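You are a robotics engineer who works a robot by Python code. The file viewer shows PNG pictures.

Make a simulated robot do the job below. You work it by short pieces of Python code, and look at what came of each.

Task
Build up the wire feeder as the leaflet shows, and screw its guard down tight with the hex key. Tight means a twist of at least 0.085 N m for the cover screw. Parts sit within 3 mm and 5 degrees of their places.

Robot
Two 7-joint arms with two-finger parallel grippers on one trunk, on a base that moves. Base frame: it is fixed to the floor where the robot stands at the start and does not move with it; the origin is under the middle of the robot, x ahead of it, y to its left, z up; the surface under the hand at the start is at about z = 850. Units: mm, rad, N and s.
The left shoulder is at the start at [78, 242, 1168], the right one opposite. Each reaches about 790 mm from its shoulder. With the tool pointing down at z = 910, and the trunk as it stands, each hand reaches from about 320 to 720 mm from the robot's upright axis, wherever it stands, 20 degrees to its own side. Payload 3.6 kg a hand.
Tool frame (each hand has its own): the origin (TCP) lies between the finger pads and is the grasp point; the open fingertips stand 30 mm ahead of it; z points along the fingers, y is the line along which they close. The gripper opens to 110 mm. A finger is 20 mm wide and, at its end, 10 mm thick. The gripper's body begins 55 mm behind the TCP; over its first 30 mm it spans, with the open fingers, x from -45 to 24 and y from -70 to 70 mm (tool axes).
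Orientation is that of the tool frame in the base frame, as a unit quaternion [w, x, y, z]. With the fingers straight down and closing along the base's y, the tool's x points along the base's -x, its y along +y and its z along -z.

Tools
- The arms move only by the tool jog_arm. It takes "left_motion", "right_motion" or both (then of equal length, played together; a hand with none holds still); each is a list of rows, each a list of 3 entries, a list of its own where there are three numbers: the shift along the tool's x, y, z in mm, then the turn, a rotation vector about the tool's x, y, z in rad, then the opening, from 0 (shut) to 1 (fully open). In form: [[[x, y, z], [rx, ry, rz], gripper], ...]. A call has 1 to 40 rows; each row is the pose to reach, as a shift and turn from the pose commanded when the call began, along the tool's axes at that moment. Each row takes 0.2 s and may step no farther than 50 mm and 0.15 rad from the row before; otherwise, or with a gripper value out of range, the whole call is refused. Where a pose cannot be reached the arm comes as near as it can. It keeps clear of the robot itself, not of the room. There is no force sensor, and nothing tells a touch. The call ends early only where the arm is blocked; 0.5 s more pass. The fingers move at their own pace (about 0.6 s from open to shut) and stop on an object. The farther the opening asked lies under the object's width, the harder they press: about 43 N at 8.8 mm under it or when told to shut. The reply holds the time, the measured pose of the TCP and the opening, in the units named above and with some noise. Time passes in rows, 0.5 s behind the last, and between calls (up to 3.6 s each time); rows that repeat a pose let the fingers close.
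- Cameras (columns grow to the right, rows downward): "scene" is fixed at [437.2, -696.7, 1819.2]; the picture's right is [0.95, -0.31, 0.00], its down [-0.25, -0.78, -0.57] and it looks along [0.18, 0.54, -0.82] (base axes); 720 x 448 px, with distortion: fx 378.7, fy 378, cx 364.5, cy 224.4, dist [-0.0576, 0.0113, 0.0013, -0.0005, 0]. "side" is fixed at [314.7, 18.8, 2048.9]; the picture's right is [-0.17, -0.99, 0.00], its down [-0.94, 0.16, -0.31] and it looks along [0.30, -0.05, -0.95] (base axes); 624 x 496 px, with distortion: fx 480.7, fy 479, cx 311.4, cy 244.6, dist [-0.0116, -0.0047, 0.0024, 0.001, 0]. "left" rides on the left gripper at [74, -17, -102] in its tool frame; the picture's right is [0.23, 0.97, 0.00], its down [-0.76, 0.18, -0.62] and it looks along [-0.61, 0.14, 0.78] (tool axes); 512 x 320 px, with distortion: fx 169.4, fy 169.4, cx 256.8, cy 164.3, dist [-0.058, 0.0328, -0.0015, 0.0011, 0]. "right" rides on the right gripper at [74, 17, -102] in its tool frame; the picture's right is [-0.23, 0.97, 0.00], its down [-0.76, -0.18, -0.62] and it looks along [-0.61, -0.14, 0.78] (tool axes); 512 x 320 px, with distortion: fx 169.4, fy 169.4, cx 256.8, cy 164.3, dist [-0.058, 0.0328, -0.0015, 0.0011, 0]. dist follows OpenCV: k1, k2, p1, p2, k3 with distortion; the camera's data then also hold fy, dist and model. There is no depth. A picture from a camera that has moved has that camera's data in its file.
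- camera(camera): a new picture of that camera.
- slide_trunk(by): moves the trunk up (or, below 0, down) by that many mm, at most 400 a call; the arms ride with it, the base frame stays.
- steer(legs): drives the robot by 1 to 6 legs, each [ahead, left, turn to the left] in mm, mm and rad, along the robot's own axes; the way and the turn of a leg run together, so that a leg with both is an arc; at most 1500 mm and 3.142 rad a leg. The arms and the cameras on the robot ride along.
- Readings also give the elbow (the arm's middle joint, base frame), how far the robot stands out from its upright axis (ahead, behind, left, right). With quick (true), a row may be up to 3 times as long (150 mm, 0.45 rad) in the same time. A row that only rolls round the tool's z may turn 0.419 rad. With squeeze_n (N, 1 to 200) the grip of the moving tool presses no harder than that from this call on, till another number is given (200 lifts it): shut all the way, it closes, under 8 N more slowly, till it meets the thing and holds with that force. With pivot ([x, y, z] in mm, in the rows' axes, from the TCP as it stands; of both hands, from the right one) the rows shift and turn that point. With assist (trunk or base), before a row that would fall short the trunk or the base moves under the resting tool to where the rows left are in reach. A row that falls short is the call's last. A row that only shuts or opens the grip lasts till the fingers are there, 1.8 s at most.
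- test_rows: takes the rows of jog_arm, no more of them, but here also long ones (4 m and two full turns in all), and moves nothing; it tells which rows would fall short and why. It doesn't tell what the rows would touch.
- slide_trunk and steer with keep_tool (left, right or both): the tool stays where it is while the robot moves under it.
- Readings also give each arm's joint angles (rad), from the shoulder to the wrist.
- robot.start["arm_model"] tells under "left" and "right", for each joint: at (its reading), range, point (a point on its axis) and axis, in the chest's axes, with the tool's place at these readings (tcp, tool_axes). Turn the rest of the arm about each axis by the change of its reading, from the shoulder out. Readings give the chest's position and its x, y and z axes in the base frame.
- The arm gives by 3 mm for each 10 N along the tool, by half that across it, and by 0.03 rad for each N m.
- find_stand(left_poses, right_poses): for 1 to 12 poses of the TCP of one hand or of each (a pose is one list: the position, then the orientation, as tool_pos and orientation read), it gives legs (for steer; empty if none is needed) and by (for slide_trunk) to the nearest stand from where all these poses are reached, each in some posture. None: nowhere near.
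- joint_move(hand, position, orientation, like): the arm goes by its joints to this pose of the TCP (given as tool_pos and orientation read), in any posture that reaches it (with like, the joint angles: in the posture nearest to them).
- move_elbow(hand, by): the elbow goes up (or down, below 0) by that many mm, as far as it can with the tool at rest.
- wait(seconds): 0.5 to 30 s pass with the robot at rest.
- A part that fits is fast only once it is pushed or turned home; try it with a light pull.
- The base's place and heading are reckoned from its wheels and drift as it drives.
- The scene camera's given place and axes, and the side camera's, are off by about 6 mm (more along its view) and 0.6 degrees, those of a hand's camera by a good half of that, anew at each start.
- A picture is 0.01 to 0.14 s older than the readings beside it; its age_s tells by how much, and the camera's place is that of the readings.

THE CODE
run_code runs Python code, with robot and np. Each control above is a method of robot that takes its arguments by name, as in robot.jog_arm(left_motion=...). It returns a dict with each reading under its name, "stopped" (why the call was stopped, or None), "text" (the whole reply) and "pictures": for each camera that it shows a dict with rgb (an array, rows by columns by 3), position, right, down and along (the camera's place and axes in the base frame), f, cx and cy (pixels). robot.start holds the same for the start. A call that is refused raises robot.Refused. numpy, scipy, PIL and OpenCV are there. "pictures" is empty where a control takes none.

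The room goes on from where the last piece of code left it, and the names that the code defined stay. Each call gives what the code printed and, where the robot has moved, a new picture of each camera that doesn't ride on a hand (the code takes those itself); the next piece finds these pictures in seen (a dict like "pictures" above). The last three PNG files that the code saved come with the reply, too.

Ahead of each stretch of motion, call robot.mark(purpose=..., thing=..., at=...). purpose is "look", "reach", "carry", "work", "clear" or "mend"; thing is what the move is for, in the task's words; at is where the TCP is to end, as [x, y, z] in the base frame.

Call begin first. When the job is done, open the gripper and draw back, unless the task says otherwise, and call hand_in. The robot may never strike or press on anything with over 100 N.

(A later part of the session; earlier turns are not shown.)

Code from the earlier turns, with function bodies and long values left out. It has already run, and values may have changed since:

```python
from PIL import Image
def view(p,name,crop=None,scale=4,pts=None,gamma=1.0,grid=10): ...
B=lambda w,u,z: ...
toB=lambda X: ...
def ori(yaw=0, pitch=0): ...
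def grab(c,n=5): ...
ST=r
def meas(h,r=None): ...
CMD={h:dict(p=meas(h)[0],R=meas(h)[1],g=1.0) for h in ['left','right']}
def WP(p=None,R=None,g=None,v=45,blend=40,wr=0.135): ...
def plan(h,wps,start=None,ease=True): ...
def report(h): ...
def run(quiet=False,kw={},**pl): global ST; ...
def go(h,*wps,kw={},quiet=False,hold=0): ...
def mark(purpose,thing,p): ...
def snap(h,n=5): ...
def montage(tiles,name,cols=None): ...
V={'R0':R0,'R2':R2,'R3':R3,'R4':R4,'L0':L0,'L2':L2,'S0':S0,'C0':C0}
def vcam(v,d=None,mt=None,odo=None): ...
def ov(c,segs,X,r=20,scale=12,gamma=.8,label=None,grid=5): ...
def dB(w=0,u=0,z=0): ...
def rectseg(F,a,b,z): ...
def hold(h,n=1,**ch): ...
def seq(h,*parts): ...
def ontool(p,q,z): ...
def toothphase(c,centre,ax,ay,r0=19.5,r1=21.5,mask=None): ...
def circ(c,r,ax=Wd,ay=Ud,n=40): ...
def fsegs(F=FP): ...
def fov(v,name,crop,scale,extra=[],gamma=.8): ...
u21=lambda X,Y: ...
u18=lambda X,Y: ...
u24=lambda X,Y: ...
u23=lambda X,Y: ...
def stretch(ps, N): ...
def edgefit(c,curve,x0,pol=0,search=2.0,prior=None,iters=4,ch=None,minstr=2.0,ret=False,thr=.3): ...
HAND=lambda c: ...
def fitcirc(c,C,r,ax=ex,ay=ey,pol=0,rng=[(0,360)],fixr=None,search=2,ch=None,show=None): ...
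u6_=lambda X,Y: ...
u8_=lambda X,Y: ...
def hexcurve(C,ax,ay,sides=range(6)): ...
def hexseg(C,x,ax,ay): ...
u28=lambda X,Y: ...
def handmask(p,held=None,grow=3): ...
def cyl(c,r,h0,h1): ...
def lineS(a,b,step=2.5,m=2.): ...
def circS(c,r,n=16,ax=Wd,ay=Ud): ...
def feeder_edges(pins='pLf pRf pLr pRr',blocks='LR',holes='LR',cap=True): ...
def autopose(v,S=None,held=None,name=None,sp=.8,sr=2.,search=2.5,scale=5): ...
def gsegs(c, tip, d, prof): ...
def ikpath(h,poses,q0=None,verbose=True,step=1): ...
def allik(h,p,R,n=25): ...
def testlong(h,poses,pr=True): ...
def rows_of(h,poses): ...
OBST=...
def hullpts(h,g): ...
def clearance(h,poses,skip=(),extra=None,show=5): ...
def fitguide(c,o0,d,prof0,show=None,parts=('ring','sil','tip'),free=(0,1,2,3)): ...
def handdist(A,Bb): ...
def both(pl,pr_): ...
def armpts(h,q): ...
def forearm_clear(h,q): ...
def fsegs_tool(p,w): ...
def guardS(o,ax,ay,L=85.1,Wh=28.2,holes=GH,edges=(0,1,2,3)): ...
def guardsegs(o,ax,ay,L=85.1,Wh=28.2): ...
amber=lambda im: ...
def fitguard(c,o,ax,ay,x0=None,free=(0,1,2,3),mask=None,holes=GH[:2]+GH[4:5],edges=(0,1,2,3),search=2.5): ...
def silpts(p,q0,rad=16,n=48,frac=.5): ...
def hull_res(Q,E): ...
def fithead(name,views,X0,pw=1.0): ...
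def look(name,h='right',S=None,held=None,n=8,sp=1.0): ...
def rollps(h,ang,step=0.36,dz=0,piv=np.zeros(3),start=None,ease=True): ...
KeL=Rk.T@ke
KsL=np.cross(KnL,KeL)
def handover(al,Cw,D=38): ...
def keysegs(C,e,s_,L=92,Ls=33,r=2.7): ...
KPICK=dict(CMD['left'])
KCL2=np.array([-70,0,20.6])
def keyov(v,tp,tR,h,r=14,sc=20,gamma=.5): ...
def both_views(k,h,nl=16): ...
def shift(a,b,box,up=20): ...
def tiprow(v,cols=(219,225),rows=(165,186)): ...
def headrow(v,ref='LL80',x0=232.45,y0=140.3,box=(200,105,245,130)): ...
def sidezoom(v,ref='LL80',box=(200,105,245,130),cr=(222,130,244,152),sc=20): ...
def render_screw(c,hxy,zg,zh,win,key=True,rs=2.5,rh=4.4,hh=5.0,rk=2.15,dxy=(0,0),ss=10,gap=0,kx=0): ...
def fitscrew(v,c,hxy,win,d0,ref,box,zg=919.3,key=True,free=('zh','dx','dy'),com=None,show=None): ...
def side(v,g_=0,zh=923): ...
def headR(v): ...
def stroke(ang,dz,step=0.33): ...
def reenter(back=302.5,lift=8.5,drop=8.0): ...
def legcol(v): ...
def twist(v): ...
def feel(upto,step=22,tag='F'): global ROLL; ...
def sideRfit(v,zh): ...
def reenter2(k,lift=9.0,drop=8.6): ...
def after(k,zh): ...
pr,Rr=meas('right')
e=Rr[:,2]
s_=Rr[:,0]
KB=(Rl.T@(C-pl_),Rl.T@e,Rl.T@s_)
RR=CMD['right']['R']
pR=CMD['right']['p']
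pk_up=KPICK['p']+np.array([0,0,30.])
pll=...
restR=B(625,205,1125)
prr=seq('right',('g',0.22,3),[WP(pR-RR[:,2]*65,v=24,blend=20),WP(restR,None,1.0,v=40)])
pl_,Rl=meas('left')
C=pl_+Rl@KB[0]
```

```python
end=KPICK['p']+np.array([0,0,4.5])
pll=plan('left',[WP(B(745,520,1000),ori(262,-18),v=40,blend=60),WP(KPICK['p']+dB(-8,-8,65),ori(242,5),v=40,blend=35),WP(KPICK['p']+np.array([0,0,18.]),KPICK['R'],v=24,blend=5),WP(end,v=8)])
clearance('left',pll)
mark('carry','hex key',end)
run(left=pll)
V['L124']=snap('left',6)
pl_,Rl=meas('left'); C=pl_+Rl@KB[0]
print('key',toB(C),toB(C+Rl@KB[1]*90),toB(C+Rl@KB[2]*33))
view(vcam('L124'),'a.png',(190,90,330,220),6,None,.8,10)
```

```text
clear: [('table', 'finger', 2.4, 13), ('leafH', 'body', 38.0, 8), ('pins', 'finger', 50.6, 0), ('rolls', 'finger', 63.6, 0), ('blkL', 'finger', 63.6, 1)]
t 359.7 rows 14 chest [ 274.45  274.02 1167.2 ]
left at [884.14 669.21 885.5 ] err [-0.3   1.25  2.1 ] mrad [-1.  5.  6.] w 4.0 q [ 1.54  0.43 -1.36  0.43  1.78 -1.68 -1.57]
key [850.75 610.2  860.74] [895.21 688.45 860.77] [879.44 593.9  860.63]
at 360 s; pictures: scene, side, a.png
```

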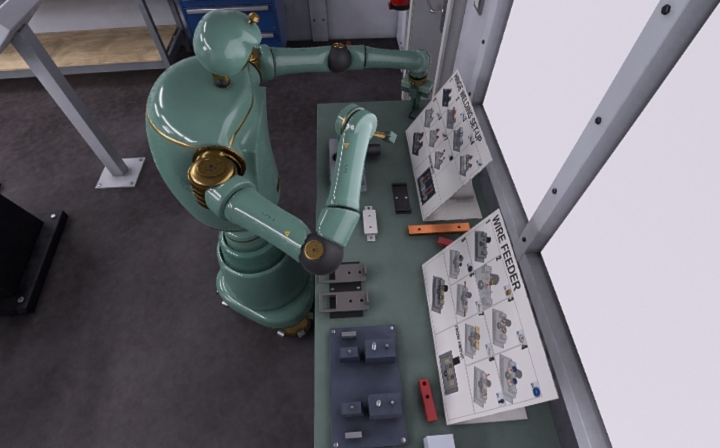

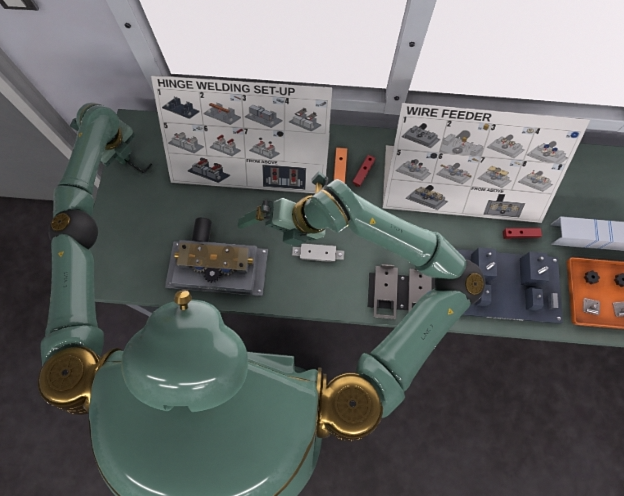

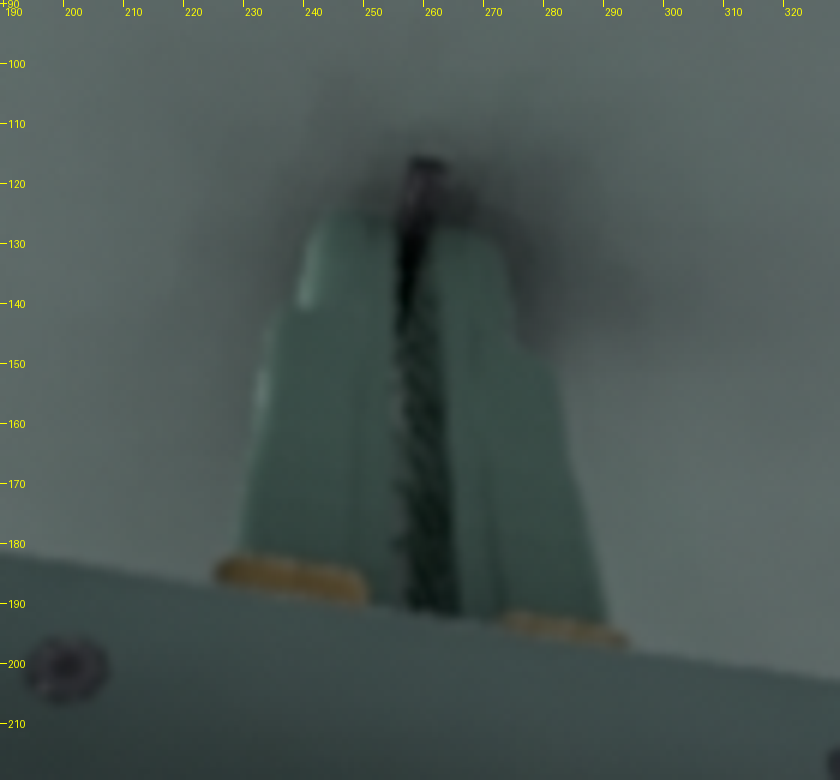

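```python
low=KPICK['p']+np.array([0,0,0.9])
mark('carry','hex key',low)
go('left',WP(low,v=4))
restL=B(690,590,1060)
pll=seq('left',('g',0.16,3),[WP(low+np.array([0,0,60.]),v=24,blend=25),WP(restL,ori(255,0),1.0,v=42)])
clearance('left',pll); print(robot.test_rows(left_motion=rows_of('left',pll))['text'])
if not ST['stopped'] and toB(meas('left')[0])[2]<883.5:
    mark('clear','hex key',restL)
    run(left=pll)
    V['S125']=grab('side',8); V['C125']=grab('scene',8); V['R125']=snap('right',8); V['L125']=snap('left',8)
    view(V['S125'],'a.png',(90,110,300,310),5,None,.8,20)
    view(vcam('R125'),'b.png',(215,25,355,125),8,None,.8,20)
    view(vcam('L125'),'c.png',None,2.5,None,.8,40)
```

```text
t 360.2 rows 1 chest [ 274.59  273.85 1167.2 ]
left at [883.   669.23 882.2 ] err [-1.44  1.26  2.4 ] mrad [-2.  6.  6.] w 4.0 q [ 1.54  0.42 -1.35  0.39  1.78 -1.67 -1.59]
clear: [('table', 'finger', -1.2, 0), ('leafH', 'body', 48.8, 0), ('table', 'body', 78.9, 0), ('leafH', 'finger', 95.5, 7), ('guard', 'finger', 128.9, 8)]
every row is in reach
t 363.5 rows 13 chest [ 276.22  273.14 1165.9 ]
left at [ 688.51  589.71 1061.1 ] err [-1.49 -0.29  1.1 ] mrad [ 1. -1. -4.] w 110.0 q [ 1.92  1.07 -1.52  1.85  2.47 -2.17 -0.28]
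at 364 s; pictures: scene, side, a.png, b.png, c.png
```

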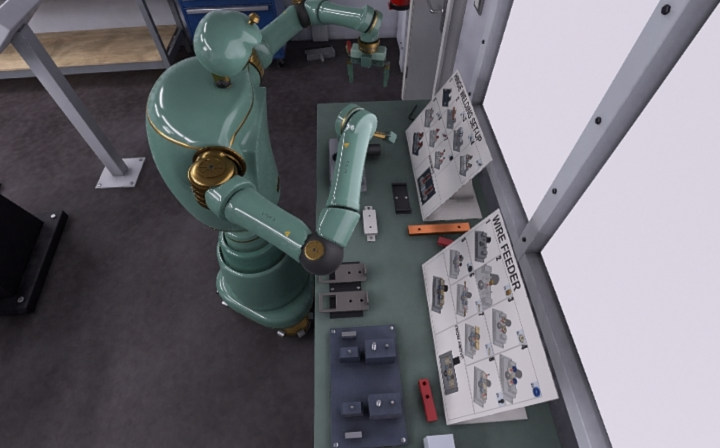

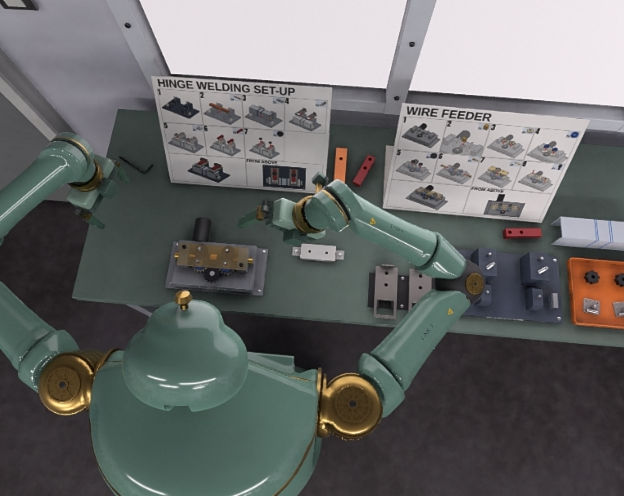

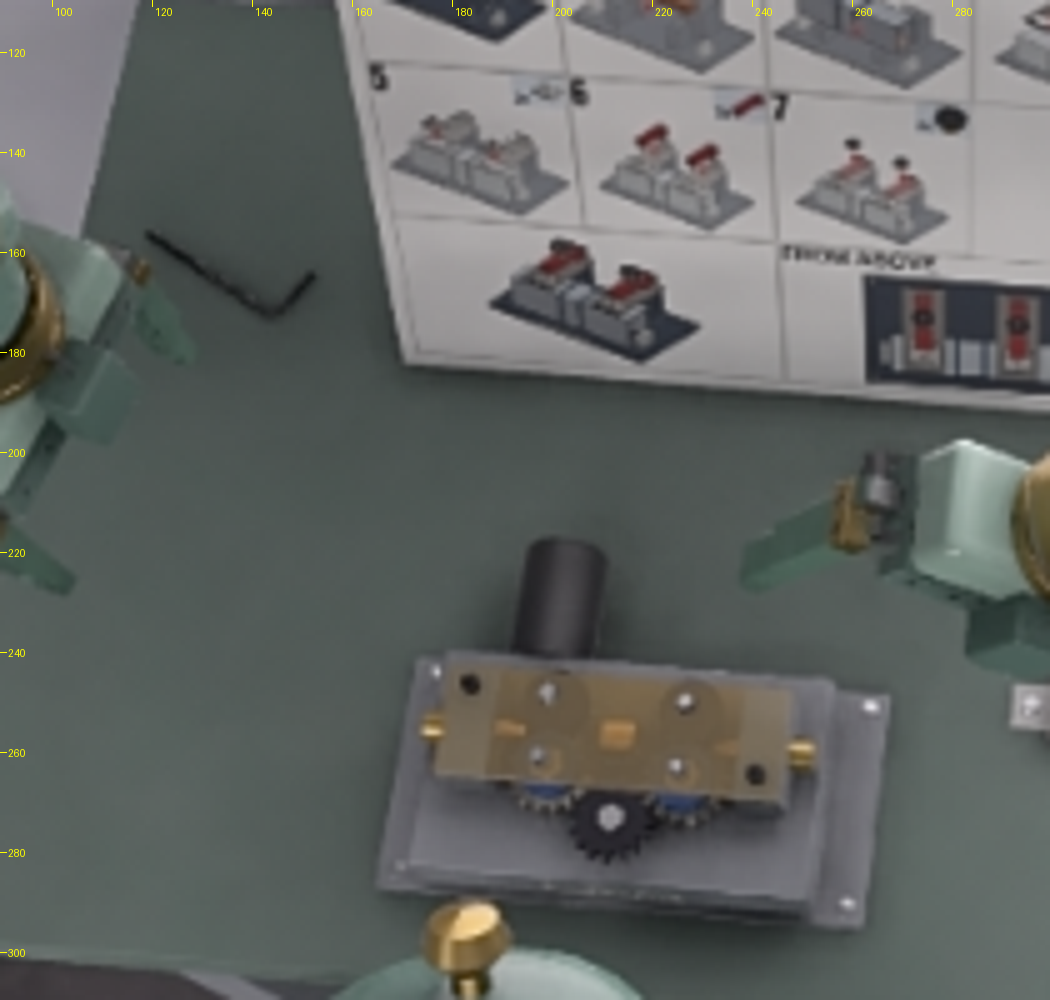

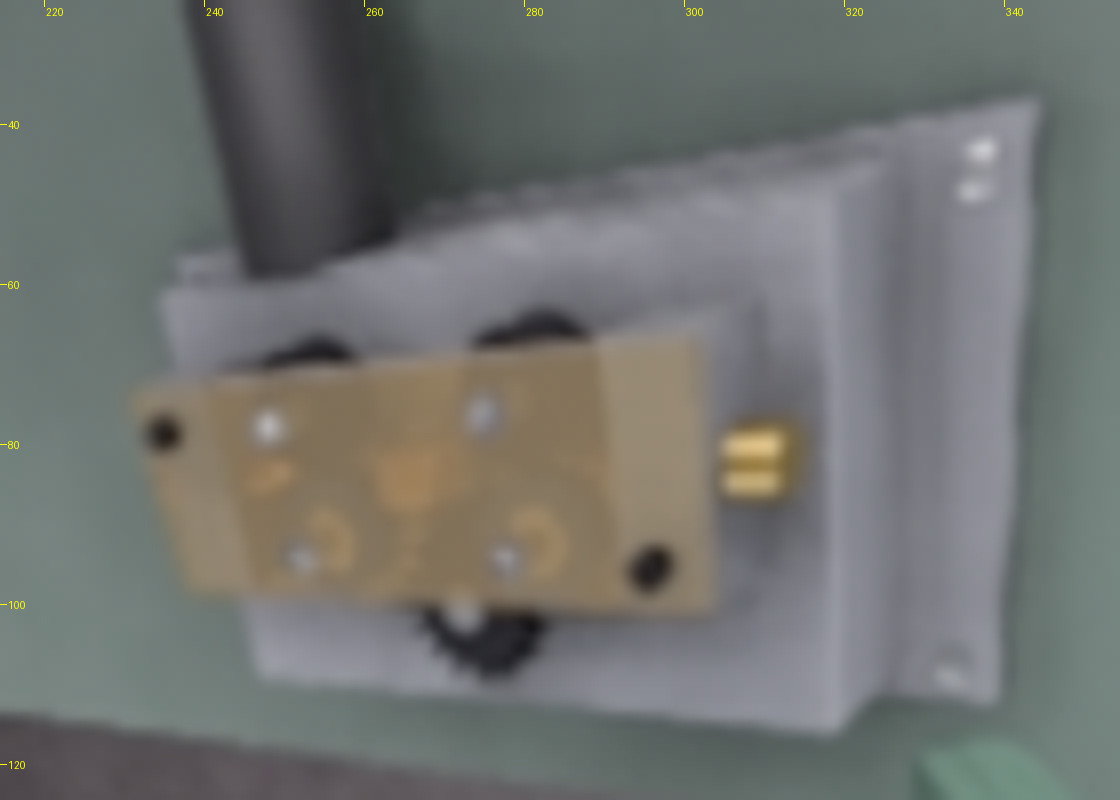

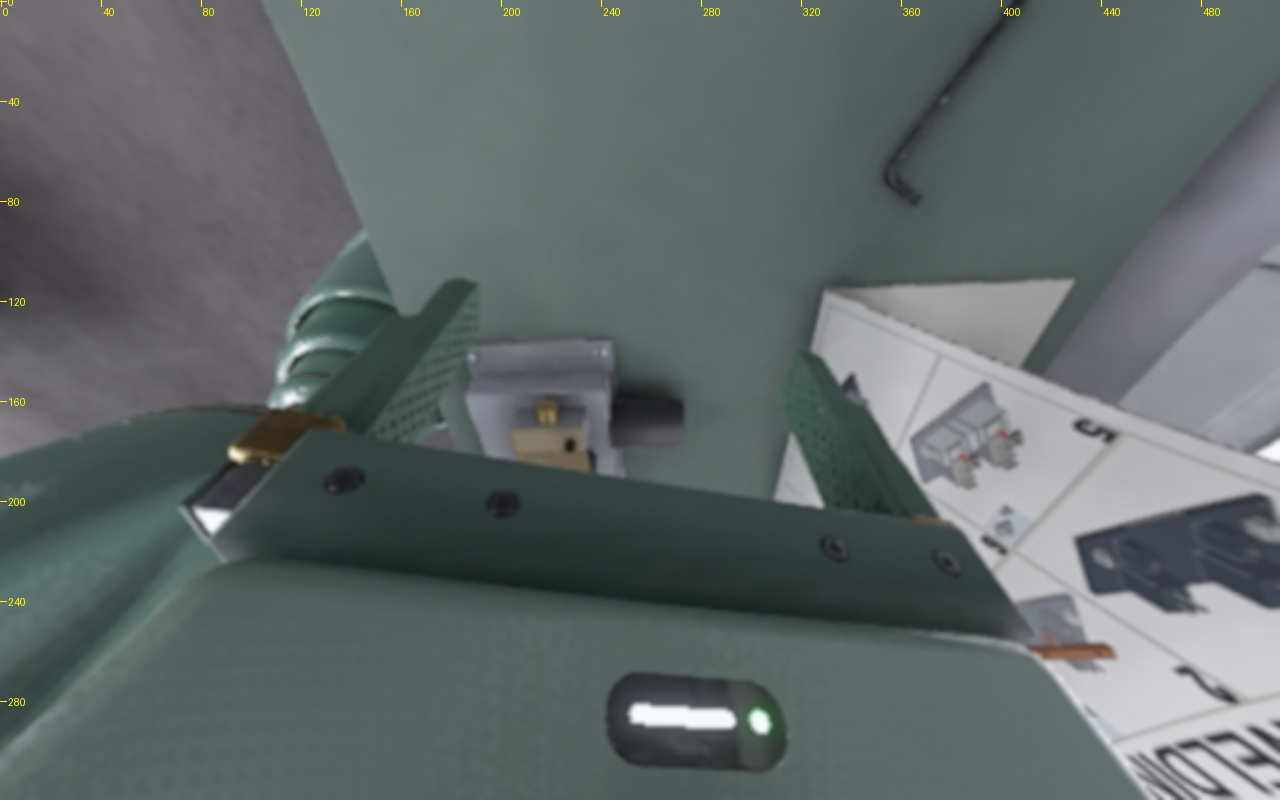

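```python
s0=np.asarray(robot.start['pictures']['side']['rgb']).astype(float); s1=V['S125']['rgb']
c0=np.asarray(robot.start['pictures']['scene']['rgb']).astype(float); c1=V['C125']['rgb']
def im(a,cr,s): 
    i=Image.fromarray(np.clip(a,0,255).astype(np.uint8)).crop(cr); return i.resize((int(i.width*s),int(i.height*s)),Image.BICUBIC)
montage([im(s0,(60,60,624,350),2.2),im(s1,(60,60,624,350),2.2)],'a.png',1)
montage([im(c0,(290,60,580,448),2.4),im(c1,(290,60,580,448),2.4)],'b.png',2)
montage([im(s1,(390,98,592,228),7)],'c.png',1)
```

```text
at 364 s; pictures: a.png, b.png, c.png
```

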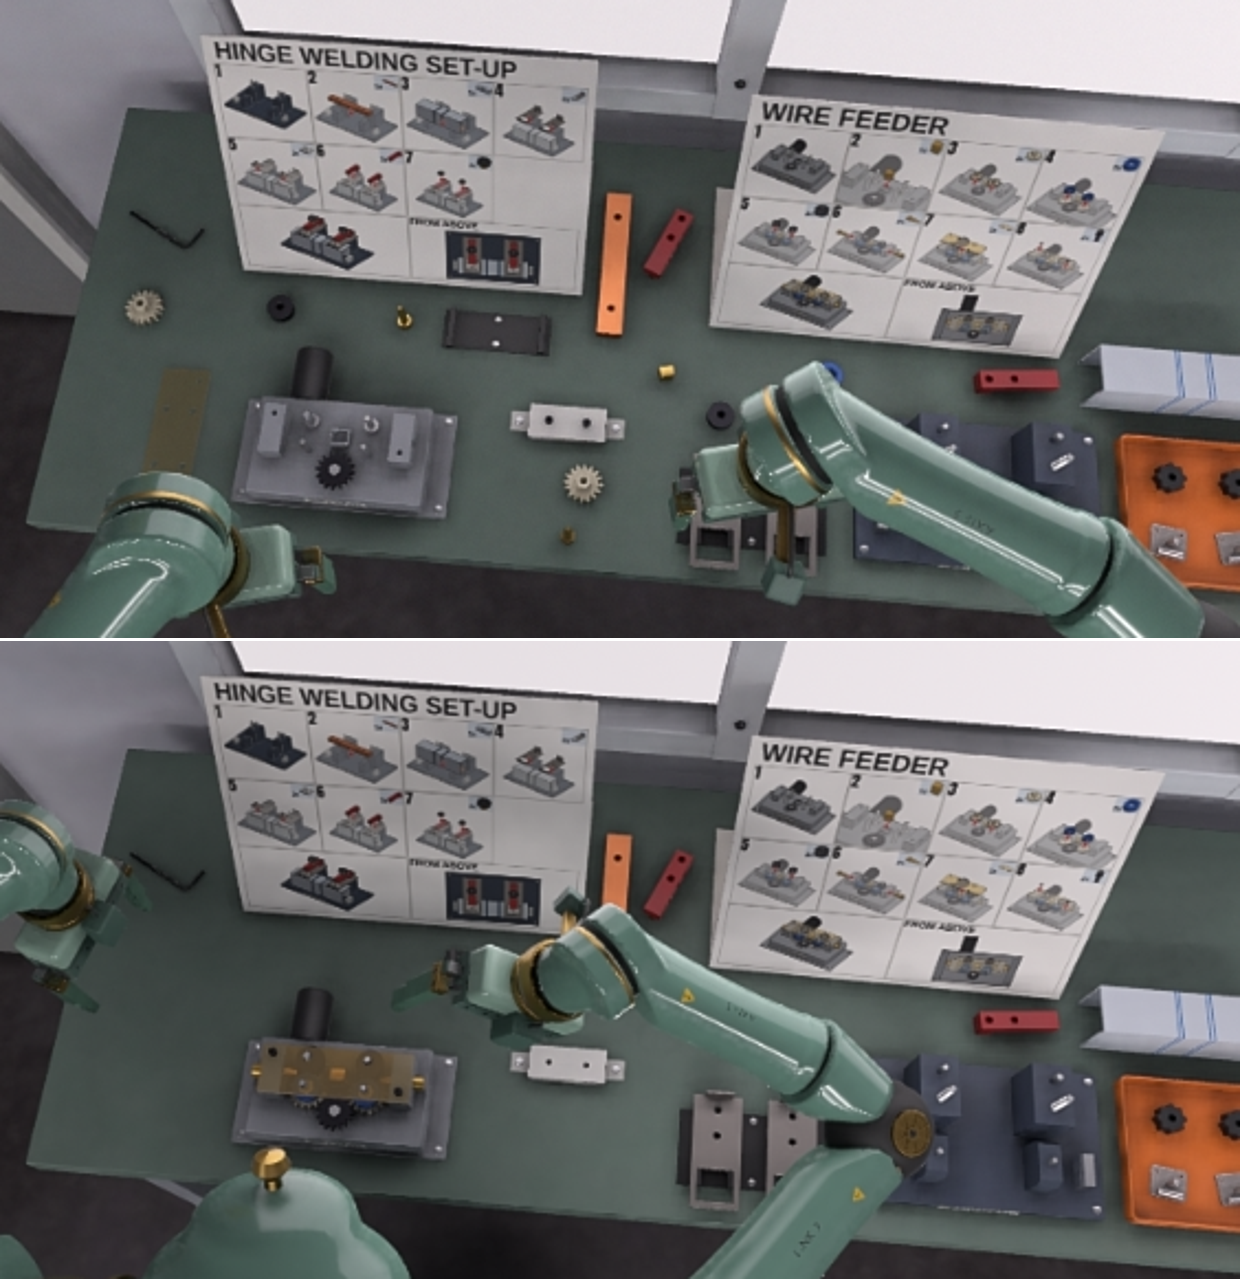

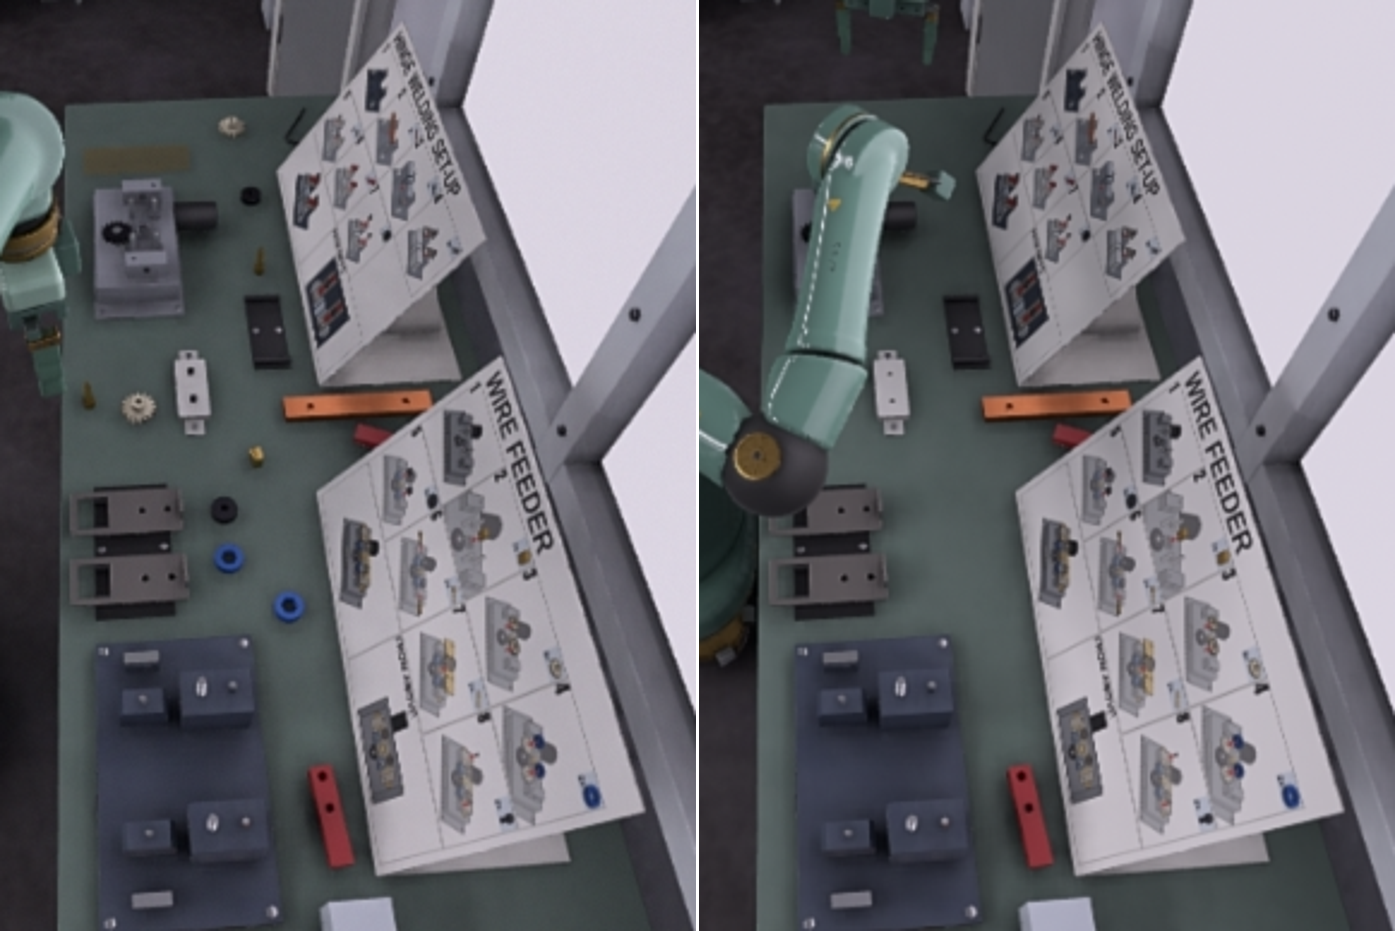

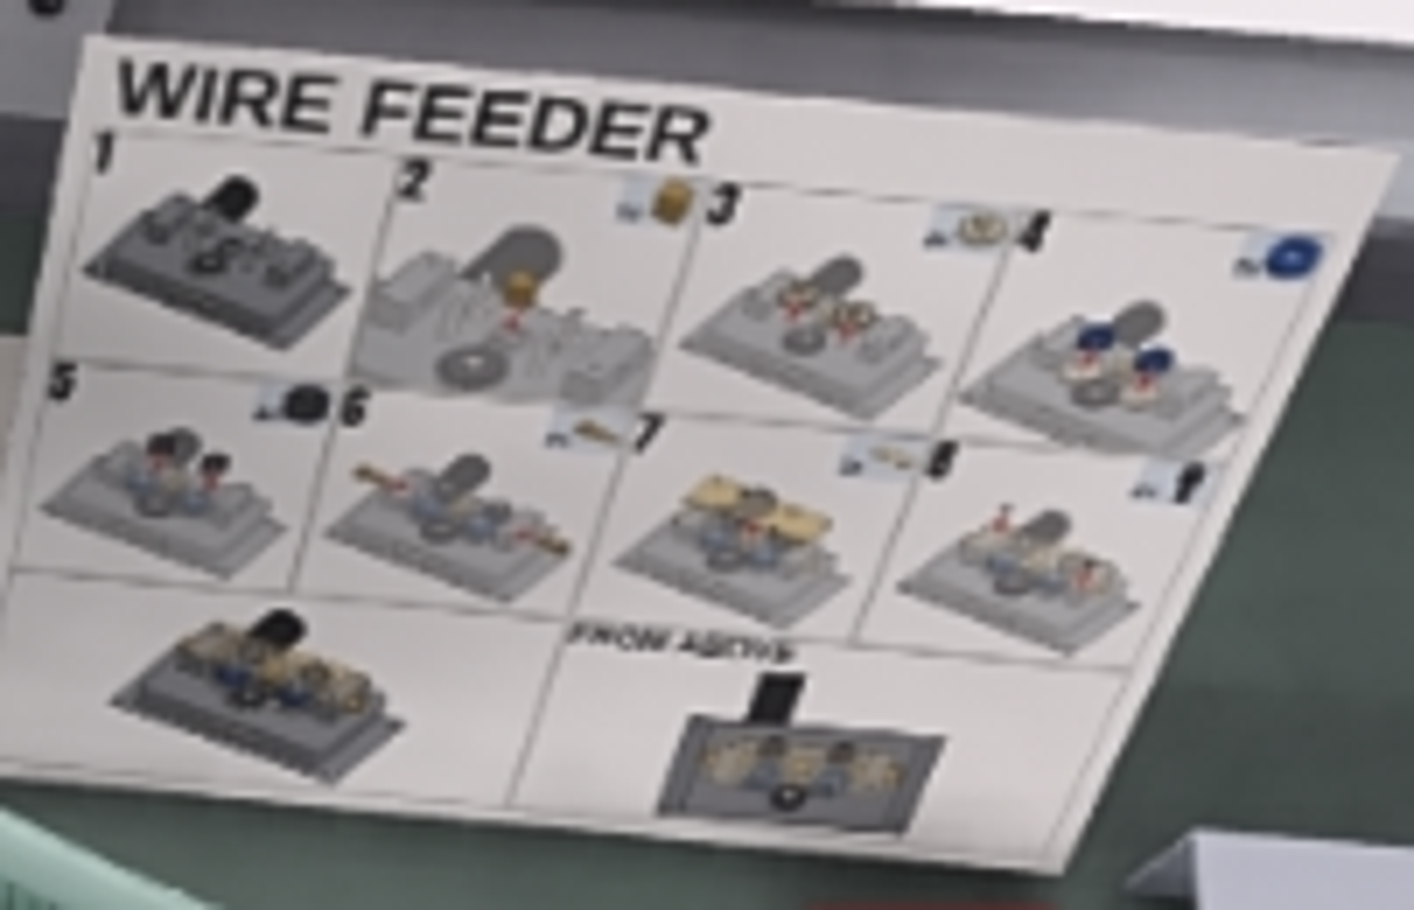

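Request:
hand_in()

```text
Handed in.
```

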